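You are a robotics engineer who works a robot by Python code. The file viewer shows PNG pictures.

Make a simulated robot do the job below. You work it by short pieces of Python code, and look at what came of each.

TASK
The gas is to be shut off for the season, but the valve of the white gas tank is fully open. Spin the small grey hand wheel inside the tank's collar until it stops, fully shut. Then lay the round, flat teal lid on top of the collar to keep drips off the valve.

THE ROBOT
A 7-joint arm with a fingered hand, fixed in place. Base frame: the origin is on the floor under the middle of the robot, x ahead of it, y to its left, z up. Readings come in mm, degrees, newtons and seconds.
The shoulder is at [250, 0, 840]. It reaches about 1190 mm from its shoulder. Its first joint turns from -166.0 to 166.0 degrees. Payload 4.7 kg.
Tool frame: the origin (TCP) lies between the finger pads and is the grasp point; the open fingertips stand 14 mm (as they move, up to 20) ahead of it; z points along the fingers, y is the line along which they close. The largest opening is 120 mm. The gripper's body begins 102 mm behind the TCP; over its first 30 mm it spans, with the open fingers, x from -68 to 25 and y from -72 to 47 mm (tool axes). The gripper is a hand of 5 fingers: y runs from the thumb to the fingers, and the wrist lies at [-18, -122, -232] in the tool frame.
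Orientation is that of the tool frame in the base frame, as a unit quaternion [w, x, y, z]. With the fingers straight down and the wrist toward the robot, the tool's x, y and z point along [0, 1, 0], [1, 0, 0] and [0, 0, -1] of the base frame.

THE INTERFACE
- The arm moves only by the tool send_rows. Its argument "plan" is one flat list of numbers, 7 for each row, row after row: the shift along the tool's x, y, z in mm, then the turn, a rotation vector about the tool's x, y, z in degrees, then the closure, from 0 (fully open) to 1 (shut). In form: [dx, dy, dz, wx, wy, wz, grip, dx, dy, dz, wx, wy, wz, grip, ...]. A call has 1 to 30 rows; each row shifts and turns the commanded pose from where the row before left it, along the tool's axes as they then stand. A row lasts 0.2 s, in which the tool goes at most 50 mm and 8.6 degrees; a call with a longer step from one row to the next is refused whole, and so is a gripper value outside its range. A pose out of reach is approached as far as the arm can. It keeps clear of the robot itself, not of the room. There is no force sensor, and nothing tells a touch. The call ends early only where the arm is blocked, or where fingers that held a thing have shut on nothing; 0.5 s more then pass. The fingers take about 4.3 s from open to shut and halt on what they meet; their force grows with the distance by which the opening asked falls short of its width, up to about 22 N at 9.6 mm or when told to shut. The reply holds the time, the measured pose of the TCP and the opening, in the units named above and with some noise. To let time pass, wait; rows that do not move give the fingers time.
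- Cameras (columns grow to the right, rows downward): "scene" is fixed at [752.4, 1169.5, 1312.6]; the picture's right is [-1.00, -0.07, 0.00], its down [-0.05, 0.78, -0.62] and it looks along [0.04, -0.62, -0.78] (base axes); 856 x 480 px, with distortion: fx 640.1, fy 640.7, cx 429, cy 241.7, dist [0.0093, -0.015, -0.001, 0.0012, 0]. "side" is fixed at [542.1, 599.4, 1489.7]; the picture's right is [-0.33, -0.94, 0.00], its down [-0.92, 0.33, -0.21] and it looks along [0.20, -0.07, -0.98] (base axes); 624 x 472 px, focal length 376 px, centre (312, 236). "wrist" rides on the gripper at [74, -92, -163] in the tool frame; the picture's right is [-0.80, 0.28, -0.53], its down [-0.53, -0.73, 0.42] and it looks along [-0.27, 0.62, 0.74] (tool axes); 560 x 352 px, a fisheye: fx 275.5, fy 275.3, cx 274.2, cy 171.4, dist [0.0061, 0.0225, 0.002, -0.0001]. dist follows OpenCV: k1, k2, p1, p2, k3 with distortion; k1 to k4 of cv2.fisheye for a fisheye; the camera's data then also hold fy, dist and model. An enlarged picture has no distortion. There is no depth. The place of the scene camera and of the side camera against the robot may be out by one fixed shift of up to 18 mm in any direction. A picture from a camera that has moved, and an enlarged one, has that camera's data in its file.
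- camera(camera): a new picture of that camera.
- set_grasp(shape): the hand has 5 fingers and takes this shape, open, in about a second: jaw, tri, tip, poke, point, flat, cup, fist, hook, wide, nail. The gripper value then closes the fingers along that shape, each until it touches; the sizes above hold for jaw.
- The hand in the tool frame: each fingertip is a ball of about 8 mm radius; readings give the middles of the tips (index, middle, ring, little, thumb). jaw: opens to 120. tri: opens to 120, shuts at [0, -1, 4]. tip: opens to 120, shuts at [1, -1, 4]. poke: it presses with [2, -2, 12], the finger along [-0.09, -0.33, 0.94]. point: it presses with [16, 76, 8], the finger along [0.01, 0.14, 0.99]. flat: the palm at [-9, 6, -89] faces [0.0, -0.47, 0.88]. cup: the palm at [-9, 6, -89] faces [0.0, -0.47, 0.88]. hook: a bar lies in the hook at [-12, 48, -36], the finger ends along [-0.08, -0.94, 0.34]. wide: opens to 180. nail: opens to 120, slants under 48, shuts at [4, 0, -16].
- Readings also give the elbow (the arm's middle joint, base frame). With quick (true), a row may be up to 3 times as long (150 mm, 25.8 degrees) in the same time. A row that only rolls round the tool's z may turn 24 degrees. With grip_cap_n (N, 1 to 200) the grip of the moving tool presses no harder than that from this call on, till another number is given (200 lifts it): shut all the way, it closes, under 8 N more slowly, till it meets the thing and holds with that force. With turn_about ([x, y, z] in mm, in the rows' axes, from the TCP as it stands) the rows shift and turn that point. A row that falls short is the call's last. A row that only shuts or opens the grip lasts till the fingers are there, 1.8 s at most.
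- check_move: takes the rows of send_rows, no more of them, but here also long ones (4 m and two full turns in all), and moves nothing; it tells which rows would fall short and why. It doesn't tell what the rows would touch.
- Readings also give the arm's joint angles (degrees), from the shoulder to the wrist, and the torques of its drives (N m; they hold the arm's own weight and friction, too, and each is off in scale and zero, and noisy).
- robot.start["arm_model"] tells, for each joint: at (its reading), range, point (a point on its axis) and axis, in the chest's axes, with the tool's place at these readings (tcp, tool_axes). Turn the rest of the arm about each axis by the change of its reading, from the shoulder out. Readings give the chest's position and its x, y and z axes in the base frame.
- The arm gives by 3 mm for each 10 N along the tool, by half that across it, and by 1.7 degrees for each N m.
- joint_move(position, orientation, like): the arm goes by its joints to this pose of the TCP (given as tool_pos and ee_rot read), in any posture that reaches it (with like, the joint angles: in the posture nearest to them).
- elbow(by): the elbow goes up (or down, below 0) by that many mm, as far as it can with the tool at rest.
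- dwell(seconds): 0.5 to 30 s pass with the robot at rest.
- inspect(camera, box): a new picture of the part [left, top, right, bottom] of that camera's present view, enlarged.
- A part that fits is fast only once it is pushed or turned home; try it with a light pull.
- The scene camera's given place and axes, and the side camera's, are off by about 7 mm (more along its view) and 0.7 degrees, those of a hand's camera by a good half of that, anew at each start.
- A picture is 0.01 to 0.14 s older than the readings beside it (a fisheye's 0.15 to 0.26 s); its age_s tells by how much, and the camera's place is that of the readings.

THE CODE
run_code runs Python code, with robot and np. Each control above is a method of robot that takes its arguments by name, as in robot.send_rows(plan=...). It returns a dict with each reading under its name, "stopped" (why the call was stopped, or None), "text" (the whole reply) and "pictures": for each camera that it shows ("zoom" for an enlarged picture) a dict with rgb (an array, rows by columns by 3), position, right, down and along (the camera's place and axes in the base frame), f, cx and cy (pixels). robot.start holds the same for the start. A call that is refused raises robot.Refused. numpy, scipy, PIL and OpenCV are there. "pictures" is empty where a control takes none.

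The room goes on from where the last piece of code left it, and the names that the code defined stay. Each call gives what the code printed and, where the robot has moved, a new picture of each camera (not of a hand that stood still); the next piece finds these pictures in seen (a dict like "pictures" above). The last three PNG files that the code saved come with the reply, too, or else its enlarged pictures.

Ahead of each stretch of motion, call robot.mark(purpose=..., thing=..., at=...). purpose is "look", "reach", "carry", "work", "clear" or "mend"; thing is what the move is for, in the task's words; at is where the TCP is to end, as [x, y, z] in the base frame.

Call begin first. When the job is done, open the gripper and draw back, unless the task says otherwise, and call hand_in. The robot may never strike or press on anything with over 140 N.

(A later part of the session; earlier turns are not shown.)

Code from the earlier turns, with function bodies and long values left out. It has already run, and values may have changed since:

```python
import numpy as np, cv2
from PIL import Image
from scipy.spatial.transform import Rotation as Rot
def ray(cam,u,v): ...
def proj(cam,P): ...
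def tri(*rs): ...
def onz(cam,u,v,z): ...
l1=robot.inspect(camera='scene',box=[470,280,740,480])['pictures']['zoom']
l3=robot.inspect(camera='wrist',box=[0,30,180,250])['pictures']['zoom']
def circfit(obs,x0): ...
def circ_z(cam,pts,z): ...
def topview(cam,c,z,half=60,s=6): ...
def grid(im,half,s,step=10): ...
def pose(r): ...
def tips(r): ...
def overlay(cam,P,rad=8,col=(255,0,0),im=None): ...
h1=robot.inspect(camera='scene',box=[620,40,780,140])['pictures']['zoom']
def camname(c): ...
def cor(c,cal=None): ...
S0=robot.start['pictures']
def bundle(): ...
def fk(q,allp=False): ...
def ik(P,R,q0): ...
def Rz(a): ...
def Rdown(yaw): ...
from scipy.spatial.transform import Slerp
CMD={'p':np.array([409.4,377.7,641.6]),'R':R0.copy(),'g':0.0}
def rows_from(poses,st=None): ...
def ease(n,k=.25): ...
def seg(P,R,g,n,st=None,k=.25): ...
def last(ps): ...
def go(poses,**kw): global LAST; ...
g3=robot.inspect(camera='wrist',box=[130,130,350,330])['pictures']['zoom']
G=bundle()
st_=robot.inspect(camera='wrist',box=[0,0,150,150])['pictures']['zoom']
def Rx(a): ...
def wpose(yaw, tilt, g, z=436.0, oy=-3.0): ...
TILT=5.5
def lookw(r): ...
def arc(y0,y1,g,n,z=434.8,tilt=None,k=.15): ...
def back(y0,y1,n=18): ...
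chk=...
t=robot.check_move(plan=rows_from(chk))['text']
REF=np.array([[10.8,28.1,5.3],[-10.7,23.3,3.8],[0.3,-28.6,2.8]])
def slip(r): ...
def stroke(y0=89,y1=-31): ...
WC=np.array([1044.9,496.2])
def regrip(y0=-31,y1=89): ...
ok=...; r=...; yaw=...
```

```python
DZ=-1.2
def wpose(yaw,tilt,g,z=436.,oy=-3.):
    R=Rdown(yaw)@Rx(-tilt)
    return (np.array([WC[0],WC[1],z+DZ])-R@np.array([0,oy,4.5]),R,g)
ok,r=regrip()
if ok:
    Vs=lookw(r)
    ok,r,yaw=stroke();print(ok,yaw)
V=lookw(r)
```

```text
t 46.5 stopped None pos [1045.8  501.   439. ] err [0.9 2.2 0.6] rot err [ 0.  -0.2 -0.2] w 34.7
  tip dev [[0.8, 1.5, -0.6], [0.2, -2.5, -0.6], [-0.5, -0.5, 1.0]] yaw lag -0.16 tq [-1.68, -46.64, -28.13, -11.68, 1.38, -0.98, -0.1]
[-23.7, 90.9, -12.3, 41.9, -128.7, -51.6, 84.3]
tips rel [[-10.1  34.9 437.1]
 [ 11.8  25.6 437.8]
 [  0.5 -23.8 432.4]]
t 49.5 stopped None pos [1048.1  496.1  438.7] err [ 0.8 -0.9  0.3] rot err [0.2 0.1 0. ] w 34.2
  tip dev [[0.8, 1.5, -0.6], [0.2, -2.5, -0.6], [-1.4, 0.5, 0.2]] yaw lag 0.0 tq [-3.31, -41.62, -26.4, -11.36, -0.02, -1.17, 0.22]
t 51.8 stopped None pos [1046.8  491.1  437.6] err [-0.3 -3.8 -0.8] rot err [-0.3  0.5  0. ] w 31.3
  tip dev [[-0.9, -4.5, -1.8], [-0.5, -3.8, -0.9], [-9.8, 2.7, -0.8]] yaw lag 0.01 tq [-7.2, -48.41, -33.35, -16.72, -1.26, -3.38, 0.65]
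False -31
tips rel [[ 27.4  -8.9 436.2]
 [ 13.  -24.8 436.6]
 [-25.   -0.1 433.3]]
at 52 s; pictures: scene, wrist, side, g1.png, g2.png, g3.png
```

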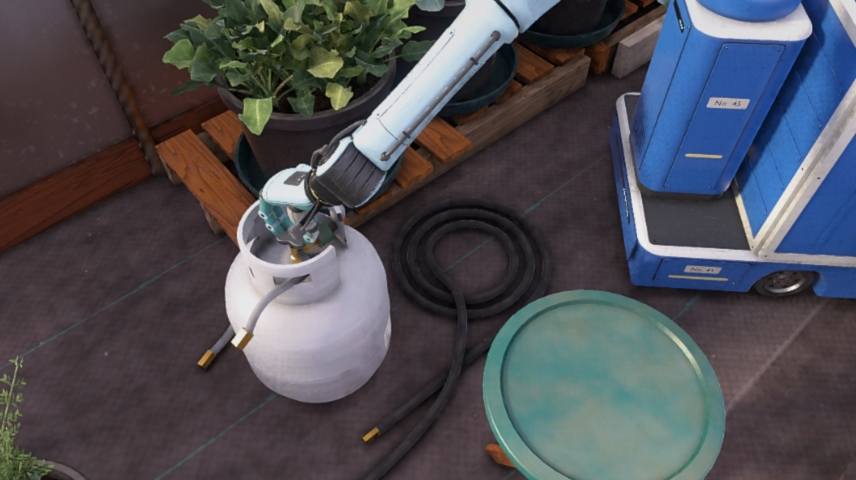

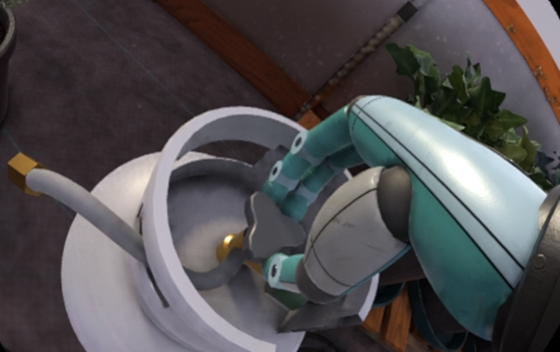

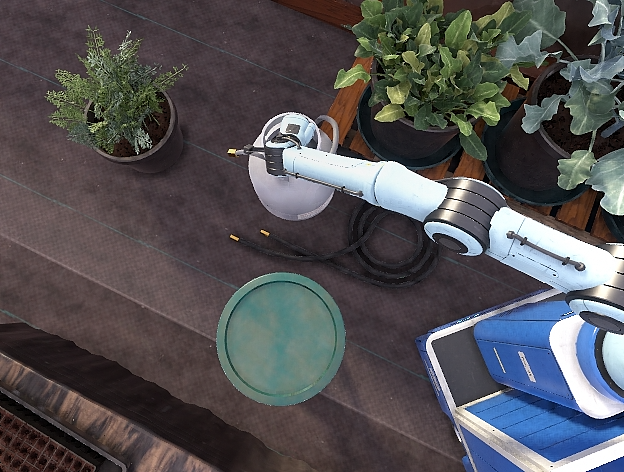

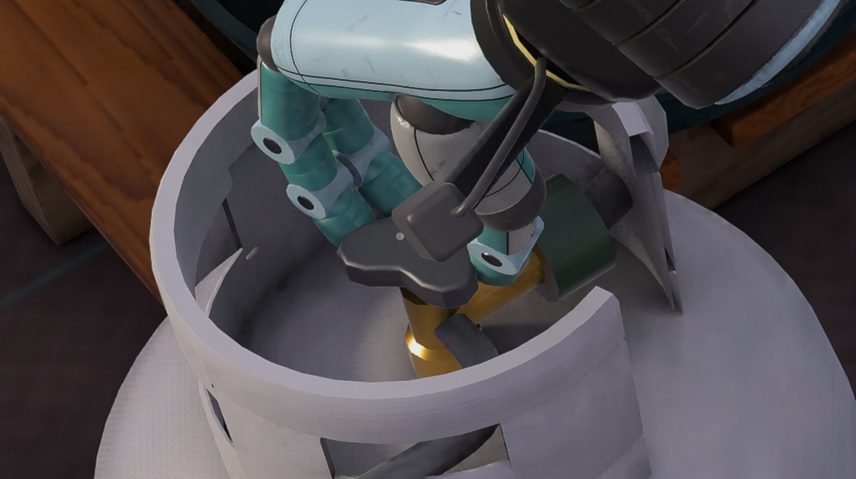

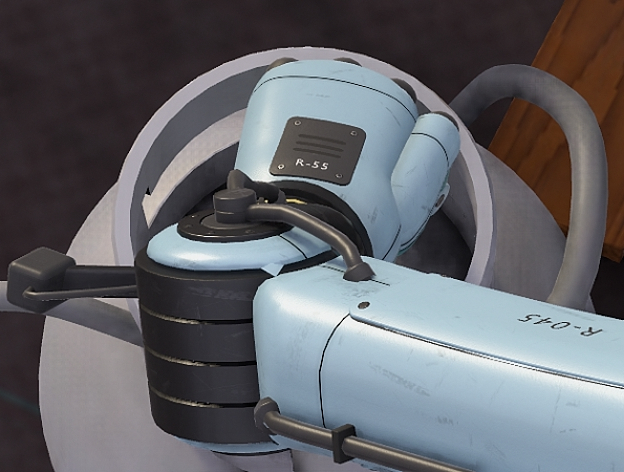

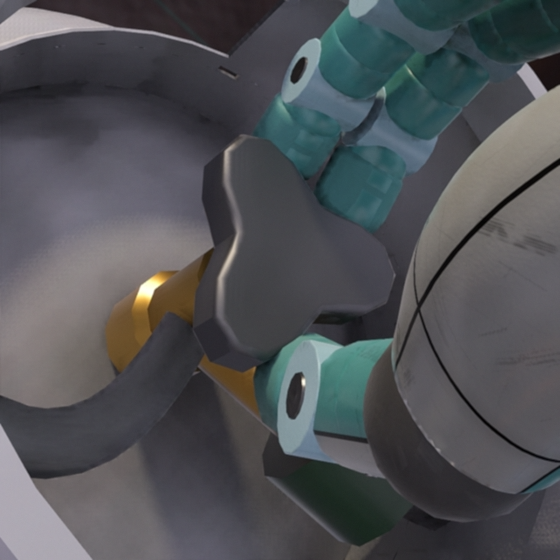

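```python
def jac(q,Pt):
    P,R,pts,axs=fk(q,True)
    return np.vstack([np.cross(axs,(Pt-pts)/1000).T,axs.T])
J=jac(r['joint angles'],np.array([*WC,435.]))
tq=np.mean([robot.camera(camera='wrist').get('joint torques',r['joint torques']) for _ in range(5)],0);print(tq.round(2).tolist())
for ref in ([-2.59,-46.91,-29.07,-12.98,-1.09,-0.31,0.11],[-3.38,-46.74,-29.92,-12.51,-1.12,-0.63,0.22],[-4.15,-46.61,-30.39,-14.82,-1.2,-1.69,0.32]):
    wt=1/np.array([1,1,1,.7,.2,.15,.05])
    w=np.linalg.lstsq(J.T*wt[:,None],(tq-ref)*wt,rcond=None)[0];print(w.round(2).tolist())
ims=[grid(topview(cor(c),WC,z,40,6),40,6) for c,z in ((g3,440.3),(V[0],438.3),(V[2],438.3))]
def spokes(im,a0):
    for k in range(3):
        a_=np.radians(a0+120*k);cv2.line(im,(240,240),(int(240-200*np.sin(a_)),int(240-200*np.cos(a_))),(0,255,0),1,cv2.LINE_AA)
    return im
Image.fromarray(np.hstack([spokes(ims[0],103),spokes(ims[1],13),spokes(ims[2],13)])).save('top.png')
Vstop=V
```

```text
[-7.2, -48.41, -33.35, -16.72, -1.26, -3.38, 0.65]
[9.89, 12.57, -4.27, -0.71, 0.29, -0.49]
[12.08, 13.42, -4.51, -1.16, 0.95, -0.86]
[1.83, 4.73, -0.24, 0.24, -0.36, 0.19]
at 52 s; pictures: top.png
```

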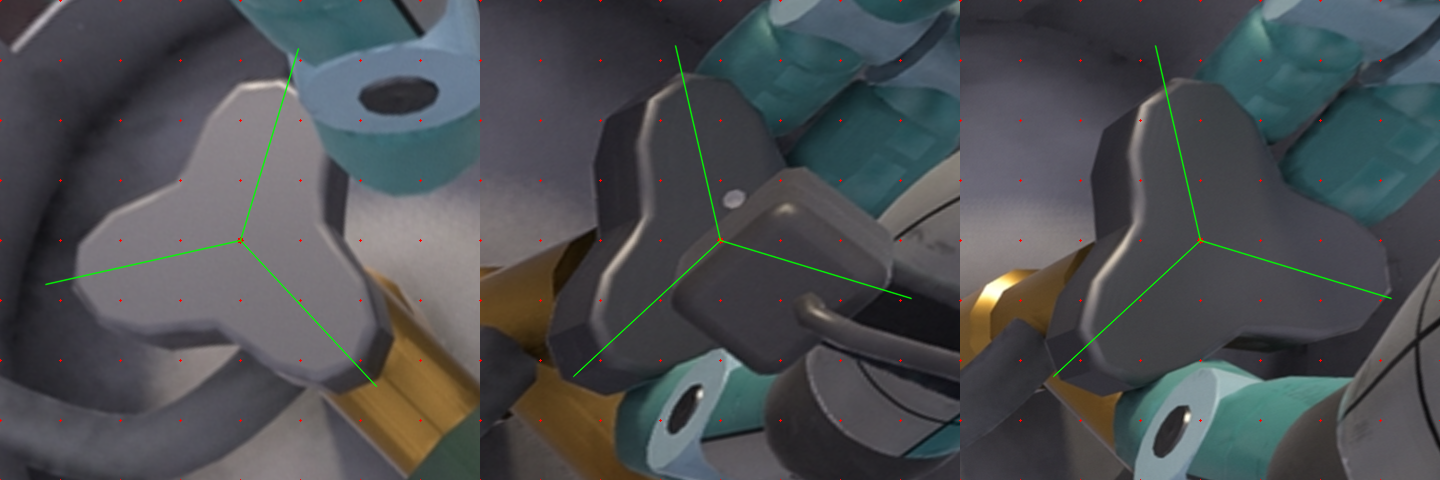

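```python
e0=robot.inspect(camera='scene',box=[255,205,335,275])['pictures']['zoom']
robot.mark(purpose='clear',thing='small grey hand wheel',at=[float(v) for v in CMD['p']])
r=go([wpose(-31,TILT,.42,z=434.8)]);print(r['joint torques'])
e1=robot.inspect(camera='scene',box=[255,205,335,275])['pictures']['zoom']
e2=robot.inspect(camera='wrist',box=[190,150,350,310])['pictures']['zoom']
ims=[spokes(grid(topview(cor(c),WC,438.3,40,6),40,6),13) for c in (e0,e1,e2)]
Image.fromarray(np.hstack(ims)).save('top.png')
gA=cv2.cvtColor(e0['rgb'],cv2.COLOR_RGB2GRAY);gB=cv2.cvtColor(e1['rgb'],cv2.COLOR_RGB2GRAY)
Image.fromarray(np.clip(np.dstack([gA,gB,gB])*1.6,0,255).astype(np.uint8)[100:350,280:560]).resize((1120,1000),Image.BICUBIC).save('diff.png')
```

```text
t 53.9 stopped None pos [1047.4  496.6  439.4] err [0.3 1.7 1. ] rot err [-0.2 -0.2  0. ] w 68.9
[-1.29, -44.73, -27.26, -12.04, -1.25, -0.16, -0.01]
at 54 s; pictures: scene, wrist, side, top.png, diff.png
```

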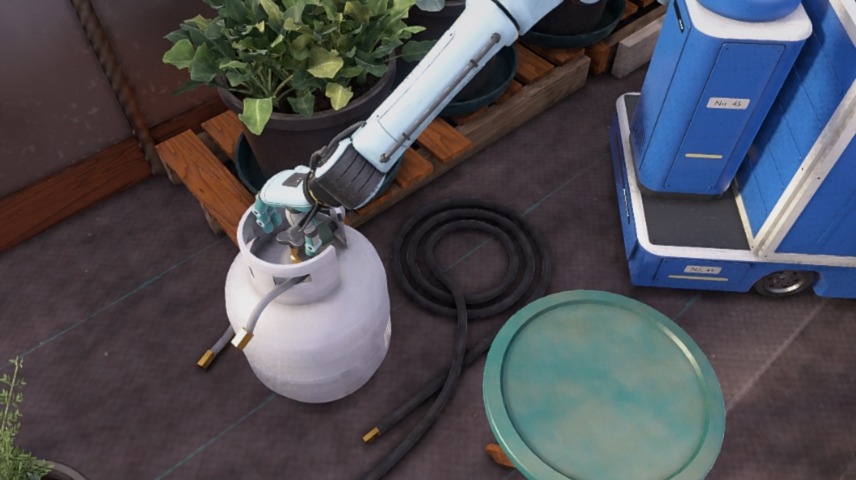

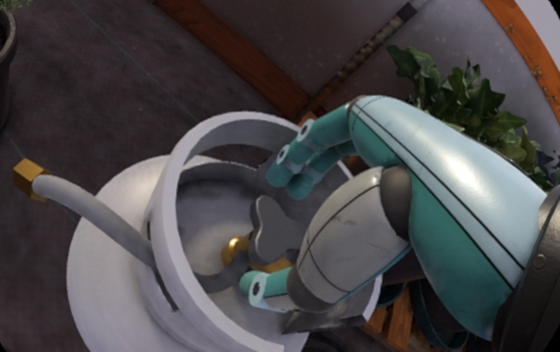

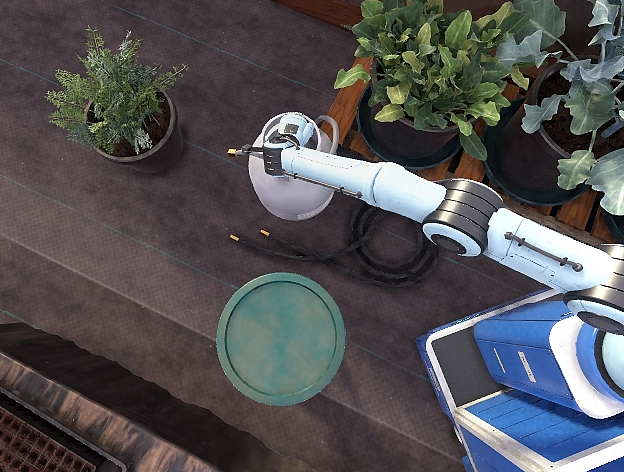

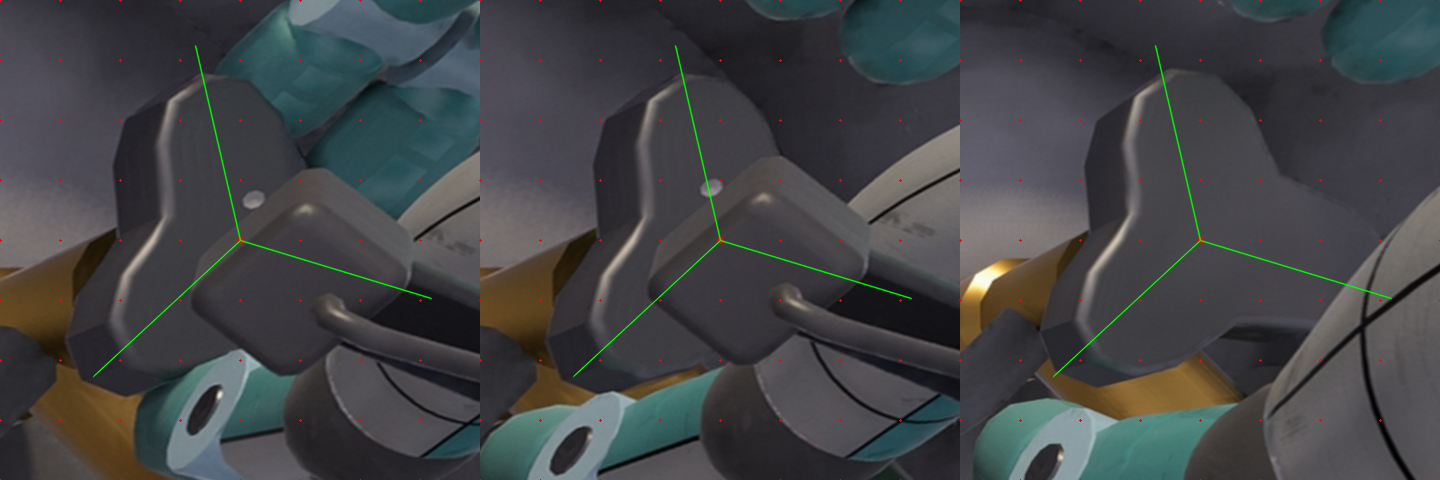

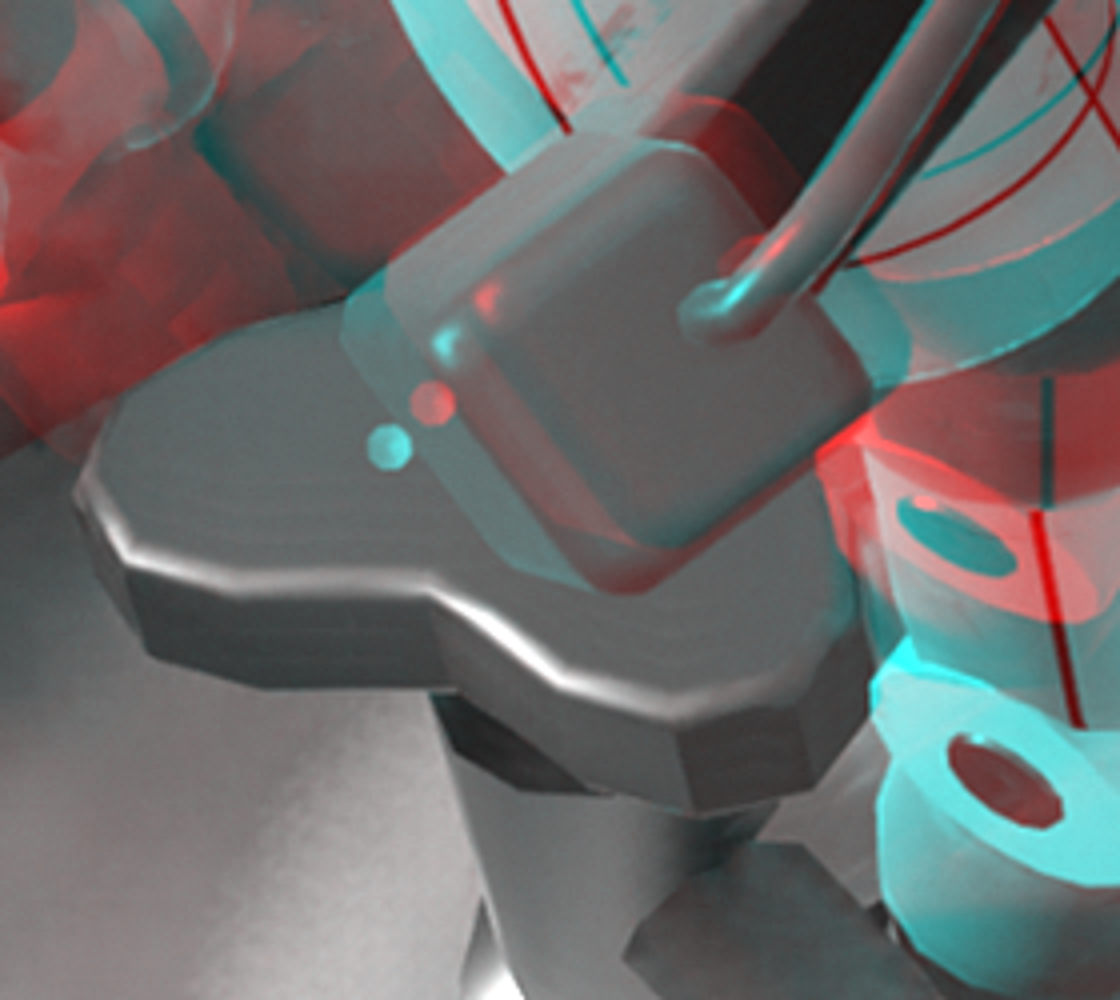

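```python
DZ=-.8
ps=[wpose(-31+45*s,TILT,.42,z=434.8+3*np.sin(np.pi*s)) for s in ease(8,.2)]+[wpose(14,TILT,.42,z=434.8),wpose(14,TILT,.9,z=434.8)]
robot.mark(purpose='reach',thing='small grey hand wheel',at=[float(v) for v in ps[-1][0]])
r=go(ps);slip(r)
f0=robot.inspect(camera='wrist',box=[190,150,350,310])['pictures']['zoom']
s0=robot.inspect(camera='scene',box=[255,205,335,275])['pictures']['zoom']
ps=arc(14,-10,.9,8)
robot.mark(purpose='work',thing='small grey hand wheel',at=[float(v) for v in ps[-1][0]])
r=go(ps);slip(r)
f1=robot.inspect(camera='wrist',box=[190,150,350,310])['pictures']['zoom']
s1=robot.inspect(camera='scene',box=[255,205,335,275])['pictures']['zoom']
Image.fromarray(np.hstack([f0['rgb'],f1['rgb']])).save('top.png')
def dimg(a_,b_):
    gA=cv2.cvtColor(a_['rgb'],cv2.COLOR_RGB2GRAY);gB=cv2.cvtColor(b_['rgb'],cv2.COLOR_RGB2GRAY)
    return Image.fromarray(np.clip(np.dstack([gA,gB,gB])*1.6,0,255).astype(np.uint8)[100:350,280:560]).resize((840,750),Image.BICUBIC)
dimg(e1,s1).save('diff.png')
```

```text
t 57.7 stopped None pos [1049.   496.9  439.3] err [1.6 0.1 0.5] rot err [-0.1  0.  -0.2] w 37.1
  tip dev [[0.3, -1.8, 0.0], [0.5, 2.8, 1.2], [-0.4, -1.0, 0.2]] yaw lag -0.18 tq [-1.57, -42.77, -28.37, -11.56, -0.28, -0.67, -0.04]
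t 59.9 stopped None pos [1048.6  497.4  439.1] err [1.2 1.6 0.3] rot err [-0.1  0.2  1.5] w 32.6
  tip dev [[3.4, -2.3, -0.5], [0.8, -2.5, -0.2], [-7.6, -0.4, 0.2]] yaw lag 1.47 tq [4.41, -44.03, -28.45, -11.8, -0.78, 1.22, 0.59]
at 60 s; pictures: scene, wrist, side, top.png, diff.png
```

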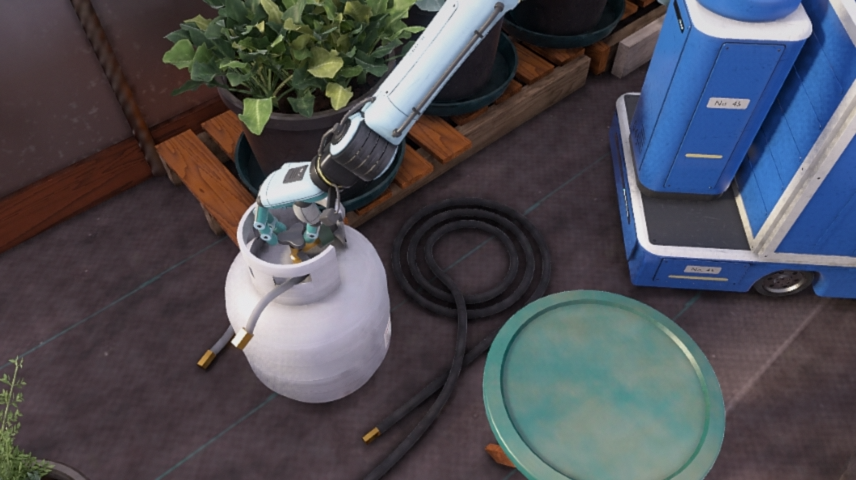

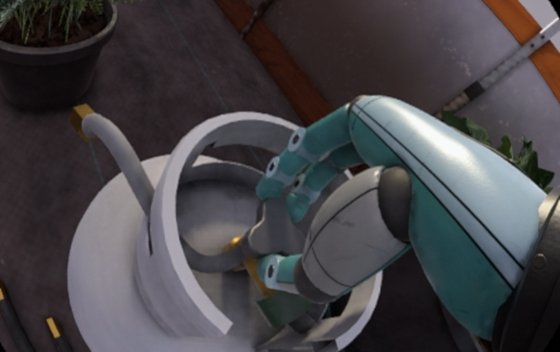

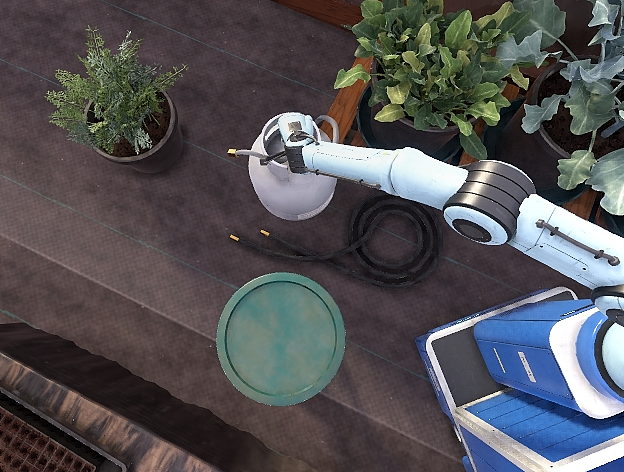

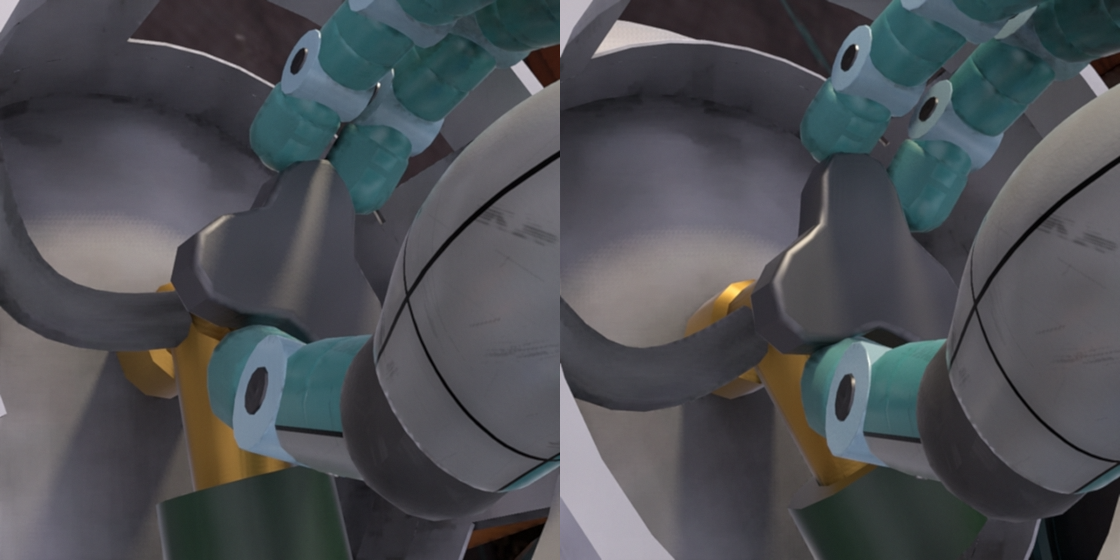

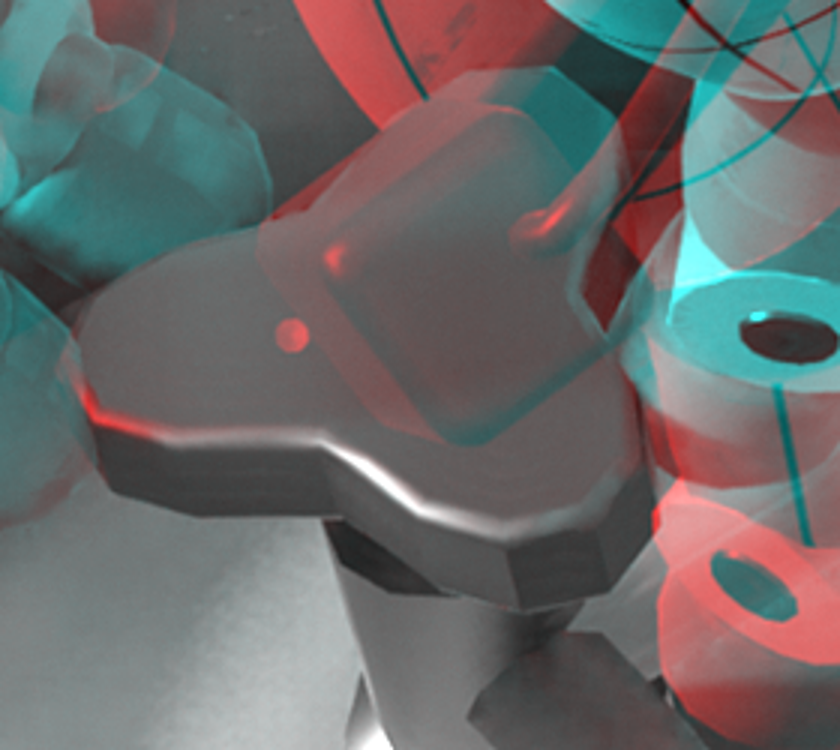

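```python
cs=cor(st_);c3=cor(l3)
print('feet from st_',[onz(cs,*uv,0) for uv in [(238,547),(358,547),(362,465),(228,447)]])
print('feet from l3',[onz(c3,*uv,0) for uv in [(212,510),(450,442)]])
print('foot from scene',onz(cor(l1),140,405,0))
for z in (330,340,350):
    print(z,[onz(cs,*uv,z) for uv in [(374,415),(190,402),(345,420),(105,382),(42,353)]])
Image.fromarray(st_['rgb'][280:560,0:440]).resize((1320,840),Image.BICUBIC).save('stool.png')
L=G['lid'];an=np.radians(np.arange(0,360,5))
def ring(c,R,z): return np.stack([c[0]+R*np.cos(an),c[1]+R*np.sin(an),0*an+z],1)
im=cv2.resize(st_['rgb'],None,fx=2.5,fy=2.5,interpolation=cv2.INTER_CUBIC)
for z,col in ((370,(255,0,0)),(350,(255,255,0))):
    for u,v in proj(cs,ring(L,L[3],z)): cv2.circle(im,(int(u*2.5),int(v*2.5)),2,col,-1)
Image.fromarray(im[250:1150,:1150]).save('ring.png')
sc,sd=cor(S0['scene']),cor(S0['side'])
print('base corner',tri(ray(sc,642,250),ray(sd,450,418)),tri(ray(sc,620,97),ray(sd,570,288)))
for z in (100,200,300): print(z,[onz(sc,*uv,z) for uv in [(642,250),(620,97),(760,258)]],[onz(sd,*uv,z) for uv in [(427,340),(570,288),(455,420)]])
```

```text
feet from st_ [array([557.1, 554.7,   0. ]), array([676.4, 672.3,   0. ]), array([526.3, 854.9,   0. ]), array([379.1, 705.4,   0. ])]
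feet from l3 [array([352.6, 718.4,   0. ]), array([552.2, 547. ,   0. ])]
foot from scene [682.1 679.    0. ]
330 [array([695. , 709.3, 330. ]), array([618.6, 573. , 330. ]), array([688. , 671.6, 330. ]), array([582.6, 543.5, 330. ]), array([546.9, 535.5, 330. ])]
340 [array([703.3, 700. , 340. ]), array([629.2, 567.8, 340. ]), array([696.5, 663.5, 340. ]), array([594.3, 539.2, 340. ]), array([559.6, 531.5, 340. ])]
350 [array([711.6, 690.8, 350. ]), array([639.8, 562.7, 350. ]), array([705. , 655.4, 350. ]), array([606., 535., 350.]), array([572.4, 527.5, 350. ])]
base corner (array([261.6, 320.5, 268.7]), [121.0, 121.0]) (array([ 343.1, -274.7,  157.1]), [0.1, 0.1])
100 [array([330.1, 212.7, 100. ]), array([ 322.4, -347.1,  100. ]), array([ 60.7, 216.3, 100. ])] [array([337.7, 248.2, 100. ]), array([ 334.6, -312.7,  100. ]), array([ 65.5, 261.2, 100. ])]
200 [array([365.6, 292.6, 200. ]), array([ 358.5, -220.3,  200. ]), array([118.7, 296. , 200. ])] [array([352.6, 273.9, 200. ]), array([ 349.7, -246.2,  200. ]), array([100.2, 286. , 200. ])]
300 [array([401.1, 372.6, 300. ]), array([394.6, -93.5, 300. ]), array([176.7, 375.6, 300. ])] [array([367.5, 299.6, 300. ]), array([ 364.8, -179.7,  300. ]), array([134.9, 310.7, 300. ])]
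at 60 s; pictures: stool.png, ring.png
```

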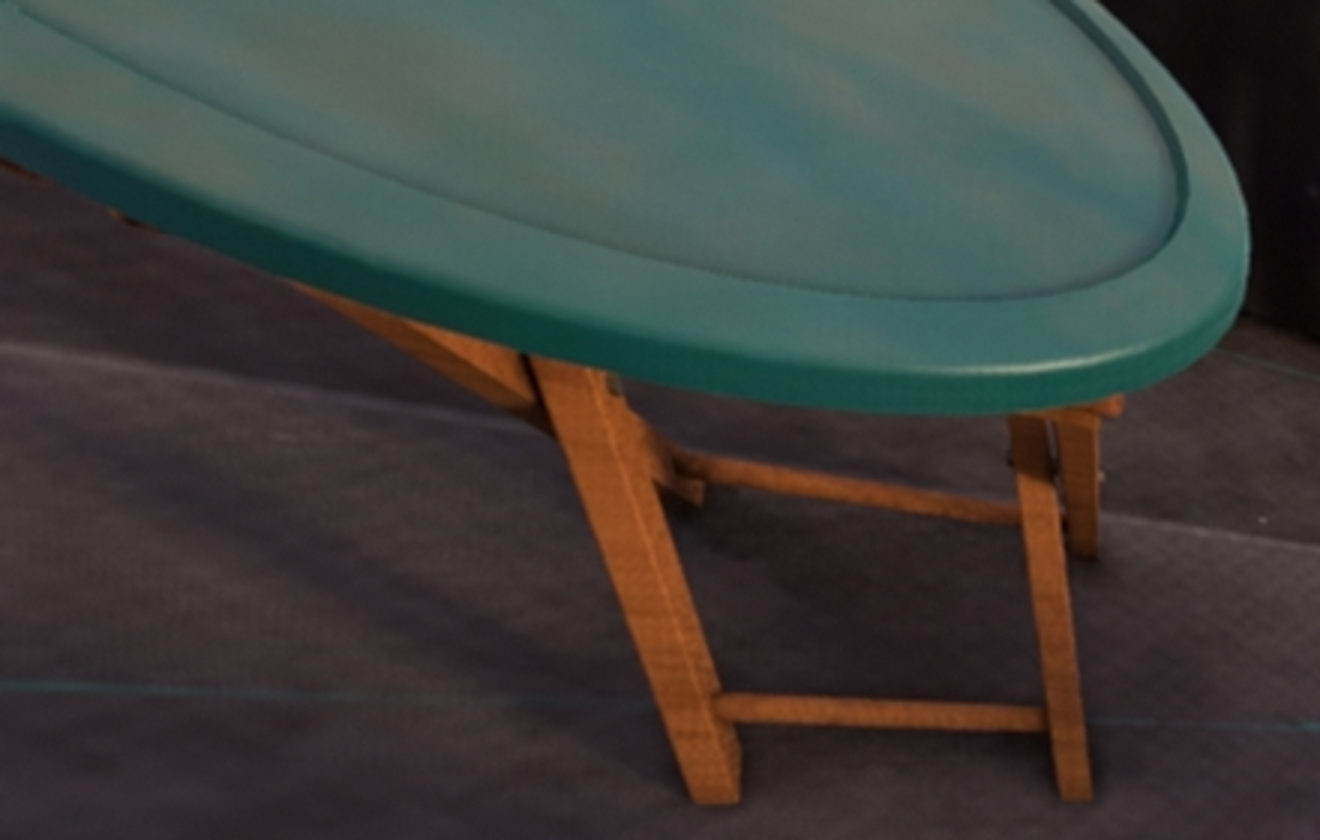

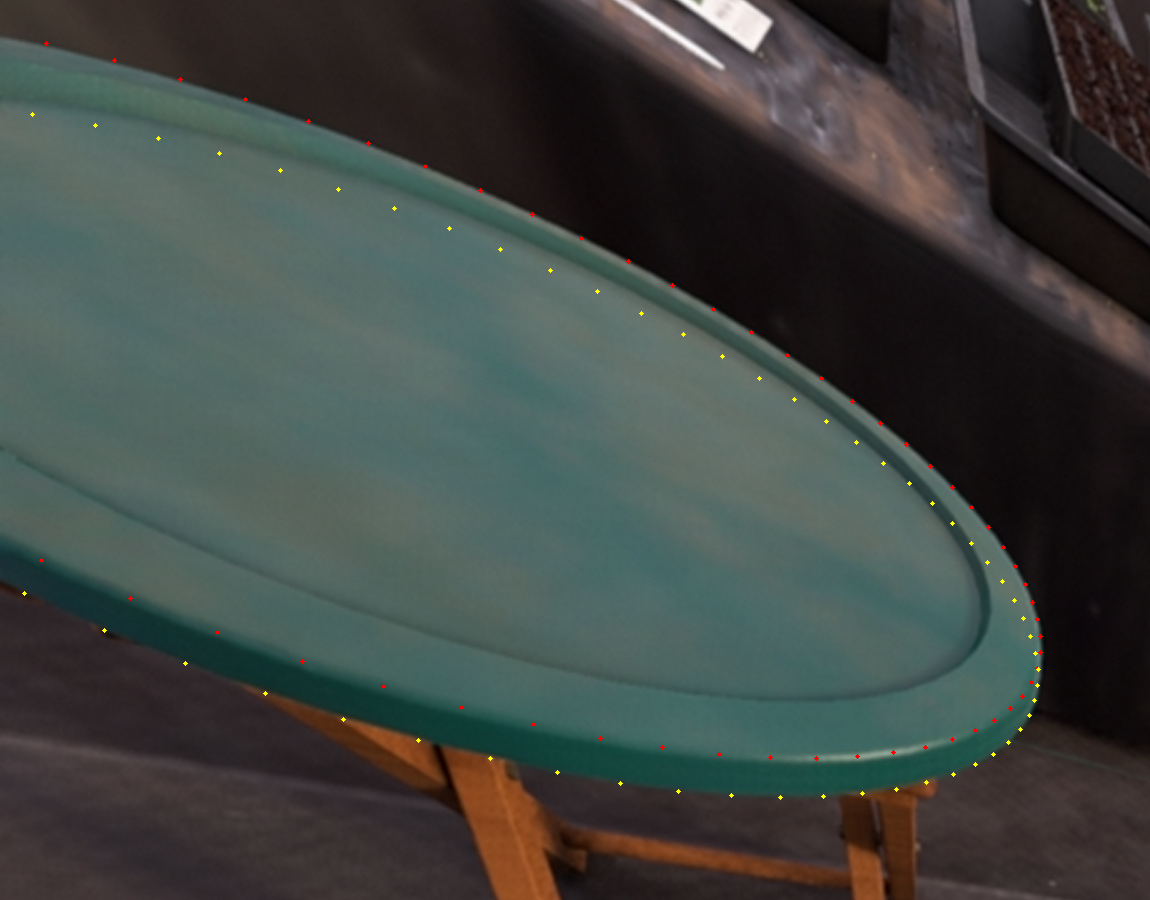

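```python
k1=robot.inspect(camera='scene',box=[240,150,360,270])['pictures']['zoom']
k2=robot.inspect(camera='wrist',box=[220,90,440,320])['pictures']['zoom']
def toolview(cam,r,x=0,yr=(-110,90),zr=(-150,30),s=4):
    p,R=pose(r)
    Y,Z=np.meshgrid(np.arange(yr[1],yr[0],-1/s),np.arange(zr[0],zr[1],1/s))
    Pw=p+np.stack([0*Y.ravel()+x,Y.ravel(),Z.ravel()],1)@R.T
    uv=proj(cor(cam),Pw).reshape(*Y.shape,2).astype(np.float32)
    im=cv2.remap(np.ascontiguousarray(cam['rgb']),uv[...,0],uv[...,1],cv2.INTER_CUBIC)
    for y in range(yr[0],yr[1],10):
        for z in range(zr[0],zr[1],10):
            cv2.circle(im,(int((yr[1]-y)*s),int((z-zr[0])*s)),3 if y%50==0 and z%50==0 else 1,(255,0,0),-1)
    return im
Image.fromarray(k1['rgb']).save('g1.png');Image.fromarray(k2['rgb']).save('g2.png')
Image.fromarray(np.hstack([toolview(k1,LAST,0),toolview(h1,robot.start,0)])).save('tv.png')
print(LAST['text'])
```

```text
t: 59.9
tool_pos: [1048.6, 497.4, 439.1]
ee_rot: [0.036, 0.757, 0.652, 0.029]
gripper_width: 32.6
shape: tri
fingertips: [[14.2, 25.8, 4.8], [-9.9, 20.8, 3.6], [-30.4, -4.1, -78.7], [-43.6, -7.2, -84.0], [-7.3, -29.0, 3.0]]
joint angles: [-37.5, 65.9, 21.5, 43.1, -62.0, 33.4, 95.0]
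joint torques: [4.41, -44.03, -28.45, -11.8, -0.78, 1.22, 0.59]
elbow: [623.0, 282.4, 906.8]
joints allow a turn about the tool's z of: [40.0, -40.0]
chest position: [249.4, 0.4, 839.8]
chest axes: [[1.0, 0.0001, -0.0001], [-0.0001, 1.0, -0.0002], [0.0001, 0.0002, 1.0]]
at 60 s; pictures: g1.png, g2.png, tv.png
```

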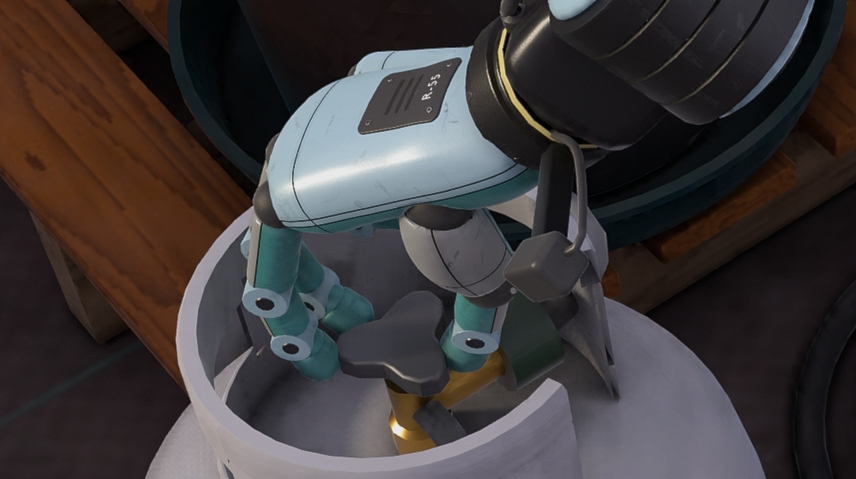

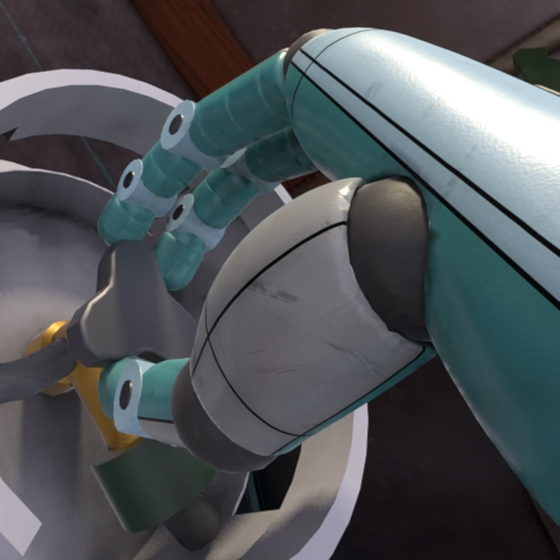

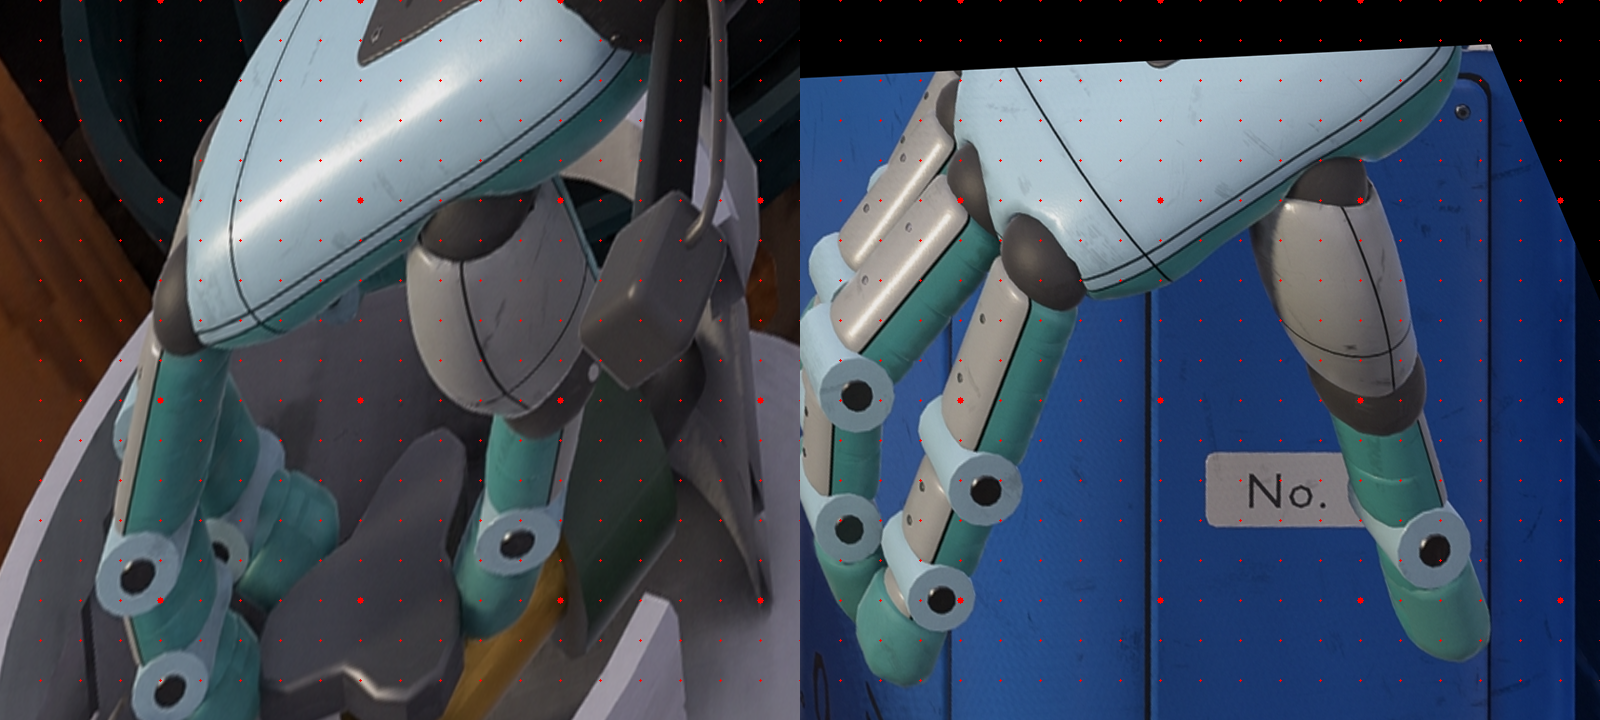

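```python
def Rlid(h,phi,roll=0):
    h,phi=np.radians([h,phi])
    x=np.array([np.sin(h),-np.cos(h),0]);z=np.array([np.cos(h)*np.cos(phi),np.sin(h)*np.cos(phi),np.sin(phi)])
    return np.stack([x,np.cross(z,x),z],1)@Rz(roll)
def hd(h): return np.array([np.cos(np.radians(h)),np.sin(np.radians(h)),0])
LC=np.array([524.,706.,0]);CC=np.array([1044.6,496.,0]);UP=np.array([0,0,1.])
H=48;PHI=15
Ppre=LC-250*hd(H)+355*UP
qg=[-85,40,60,90,-135,80,0]
for nm,P,R in (('pre',Ppre,Rlid(H,PHI)),('grasp',LC-145*hd(H)+358*UP,Rlid(H,PHI)),('lift',LC-145*hd(H)+520*UP,Rlid(H,PHI+12)),('place',CC-145*hd(12)+470*UP,Rlid(12,PHI+12))):
    qg,e=ik(P,R,qg);print(nm,P,qg,round(e,1),'wrist',fk(qg,True)[2][5])
    if nm=='pre': qpre=qg
def bez(Ps,t):
    Ps=[np.array(p,float) for p in Ps]
    while len(Ps)>1: Ps=[a_*(1-t)+b_*t for a_,b_ in zip(Ps,Ps[1:])]
    return Ps[0]
def resample(f,vp,vr,k=.15,N=400):
    ts=np.linspace(0,1,N);S=[f(t) for t in ts]
    d=[0]+[max(np.linalg.norm(b_[0]-a_[0])/vp,np.degrees(Rot.from_matrix(a_[1].T@b_[1]).magnitude())/vr,1e-9) for a_,b_ in zip(S,S[1:])]
    c=np.cumsum(d);n=int(np.ceil(c[-1]/(1-k)))
    return [f(float(np.interp(s*c[-1],c,ts))) for s in ease(n,k)]
def sm(t,a_=0,b_=1):
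    t=np.clip((t-a_)/(b_-a_),0,1);return t*t*(3-2*t)
p0,Rs=CMD['p'].copy(),CMD['R'].copy()
print('turn',np.degrees(Rot.from_matrix(Rlid(H,PHI)@Rs.T).as_rotvec()))
sl=Slerp([0,1],Rot.from_matrix([Rs,Rlid(H,PHI)]))
ctrl=[p0,p0+[0,0,110],p0+[0,0,170],[700,480,580],[330,480,520],Ppre]
path=resample(lambda t:(bez(ctrl,t),sl(sm(t,.12,.98)).as_matrix(),.42),42,7.8)
print(len(path))
q=np.array(LAST['joint angles'])
for P,R,g in path:
    q,e=ik(P,R,q);print(P,q,round(e,1),'wrist',P+R@[-18,-122,-232],'cam',P+R@[74,-92,-163])
print(robot.check_move(plan=rows_from(path[:30]))['text'])
```

```text
pre [356.7 520.2 355. ] [-102.8   54.    60.1   78.3 -128.5   75.5   10.5] 0.0 wrist [172.1 341.9 413.1]
grasp [427.  598.2 358. ] [ -91.    55.6   55.5   73.7 -138.2   71.5    3.4] 0.0 wrist [242.3 420.  416.1]
lift [427.  598.2 520. ] [ -91.6   39.5   57.1   86.  -136.7   81.9    1.8] 0.0 wrist [238.  415.1 523.6]
place [902.8 465.9 470. ] [ -47.5   57.3   43.7   65.1 -142.2   68.8   -8.6] 0.0 wrist [642.2 428.8 473.6]
turn [119.6  41.2 -76.7]
28
[1047.4  495.8  443.6] [-37.6  65.5  21.7  43.2 -61.9  34.4  96. ] 0.0 wrist [902.8 503.  662.8] cam [954.7 587.2 597. ]
[1047.3  495.7  458.1] [-37.6  64.   21.6  44.3 -61.3  34.7  95.3] 0.0 wrist [902.6 503.  677.3] cam [954.5 587.2 611.5]
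[1045.4  495.7  482.1] [-37.7  61.5  21.7  46.1 -60.6  35.   94.4] 0.0 wrist [900.8 502.9 701.4] cam [952.7 587.2 635.6]
[1034.6  495.2  513.9] [-38.   57.   22.7  49.6 -59.6  35.   94.8] 0.0 wrist [891.2 500.5 734. ] cam [943.6 585.3 669.2]
[1008.9  494.3  538.7] [-38.   50.6  25.3  54.9 -56.5  32.4  99.2] 0.0 wrist [873.1 486.3 763.5] cam [928.9 573.7 705.5]
[983.  493.4 550.5] [-37.9  45.4  28.   59.3 -53.9  29.2 104.3] 0.0 wrist [854.4 470.3 778.4] cam [914.3 559.6 727.7]
[956.3 492.6 557.5] [-37.8  40.6  31.   63.3 -51.8  25.4 109.9] 0.0 wrist [833.9 453.7 786.8] cam [898.2 543.8 743.3]
[928.4 491.8 561.9] [-37.9  35.8  34.5  66.9 -50.3  21.3 116.1] 0.0 wrist [811.3 436.7 790.5] cam [880.2 526.5 754.2]
[899.5 491.  564.3] [-38.   30.9  39.   69.7 -49.7  17.  122.9] 0.0 wrist [786.4 419.7 790.4] cam [860.1 508.  760.9]
[869.4 490.3 565.2] [-38.3  25.4  45.3  71.1 -49.9  12.7 130.4] 0.0 wrist [759.1 402.8 787. ] cam [837.9 488.7 764. ]
[838.3 489.7 564.9] [-38.8  18.6  54.3  70.4 -50.2   8.7 138. ] 0.0 wrist [729.5 386.4 780.5] cam [813.3 468.9 763.5]
[806.2 489.2 563.4] [-39.6  10.7  65.6  67.6 -49.4   5.3 144.7] 0.0 wrist [697.5 370.7 771.2] cam [786.3 448.9 759.5]
[773.  488.7 560.7] [-40.7   1.9  78.3  63.5 -47.1   2.5 150. ] 0.0 wrist [663.2 356.1 759.2] cam [756.8 429.  752.3]
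[738.8 488.4 557. ] [-42.2   0.5  77.4  71.    1.6  -5.8 109.2] 0.0 wrist [626.6 342.8 744.8] cam [724.7 409.7 741.8]
[703.6 488.2 552.2] [-44.4  -2.1  79.8  75.2  -3.3 -12.5 122.4] 0.0 wrist [587.7 331.  728. ] cam [690.1 391.3 728.1]
[667.3 488.1 546.2] [-47.2  -4.7  83.1  78.3  -1.8 -19.4 129.8] 0.0 wrist [546.6 321.1 709.1] cam [652.9 374.1 711.4]
[630.1 488.3 538.9] [-50.9  -6.6  86.7  80.6   1.6 -26.5 135.9] 0.0 wrist [503.4 313.1 688.1] cam [613.2 358.4 691.7]
[591.8 488.8 530.1] [-55.8  -7.7  90.3  81.9   6.5 -33.8 141.8] 0.0 wrist [458.1 307.4 665.1] cam [570.9 344.7 668.9]
[552.8 489.6 519.4] [-61.9  -7.7  94.   81.8  12.6 -41.  147.8] 0.0 wrist [411.3 304.  640.1] cam [526.5 333.2 643.3]
[514.2 490.9 507. ] [-69.2  -4.2  95.   81.7  19.5 -48.8 154.4] 0.0 wrist [364.6 303.2 613.8] cam [481.5 324.6 615.5]
[476.5 492.8 492.3] [-77.2   1.2  95.   80.3  27.1 -55.9 161.4] 0.0 wrist [318.5 304.9 586. ] cam [436.5 319.  585.6]
[440.1 495.4 474.6] [-85.5   7.3  95.   76.8  35.3 -61.2 168.1] 0.0 wrist [274.  309.  556.5] cam [392.6 316.3 553.3]
[406.1 499.  452.9] [-93.4  13.7  95.   71.1  44.8 -64.1 172. ] 5.2 wrist [232.4 315.3 524.4] cam [351.1 316.8 518.2]
[377.  504.4 425.4] [-100.2   20.7   95.    62.8   55.   -64.9  172. ] 16.7 wrist [196.9 323.8 488.6] cam [315.4 320.6 479.6]
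[360.5 510.5 396.7] [-103.4   27.5   95.    54.8   60.2  -65.5  172. ] 21.2 wrist [176.9 331.9 455.6] cam [295.1 326.3 444.9]
[355.7 515.7 373.7] [-104.1   32.5   95.    49.2   61.3  -65.7  172. ] 21.3 wrist [171.3 337.8 431.5] cam [289.4 331.5 420.4]
[356.1 519.1 359.7] [-103.9   35.5   95.    46.    61.   -65.7  172. ] 20.5 wrist [171.6 341.1 417.4] cam [289.8 334.9 406.3]
[356.7 520.2 355. ] [-103.8   36.4   95.    45.    60.8  -65.7  172. ] 20.2 wrist [172.3 342.3 412.8] cam [290.4 336.  401.7]
would fall short: row 24, 25 (row 24: joint 3, 7 at its end (1 is at the shoulder); short by 37.0 mm and 5.0 degrees; another posture of the arm reaches the last pose)
fingertips at the last pose, as now bent (base frame): [[377.0, 522.0, 331.0], [357.0, 537.0, 335.0], [285.0, 486.0, 339.0], [270.0, 491.0, 340.0], [350.0, 524.0, 384.0]]
at 60 s; pictures: scene, wrist, side
```

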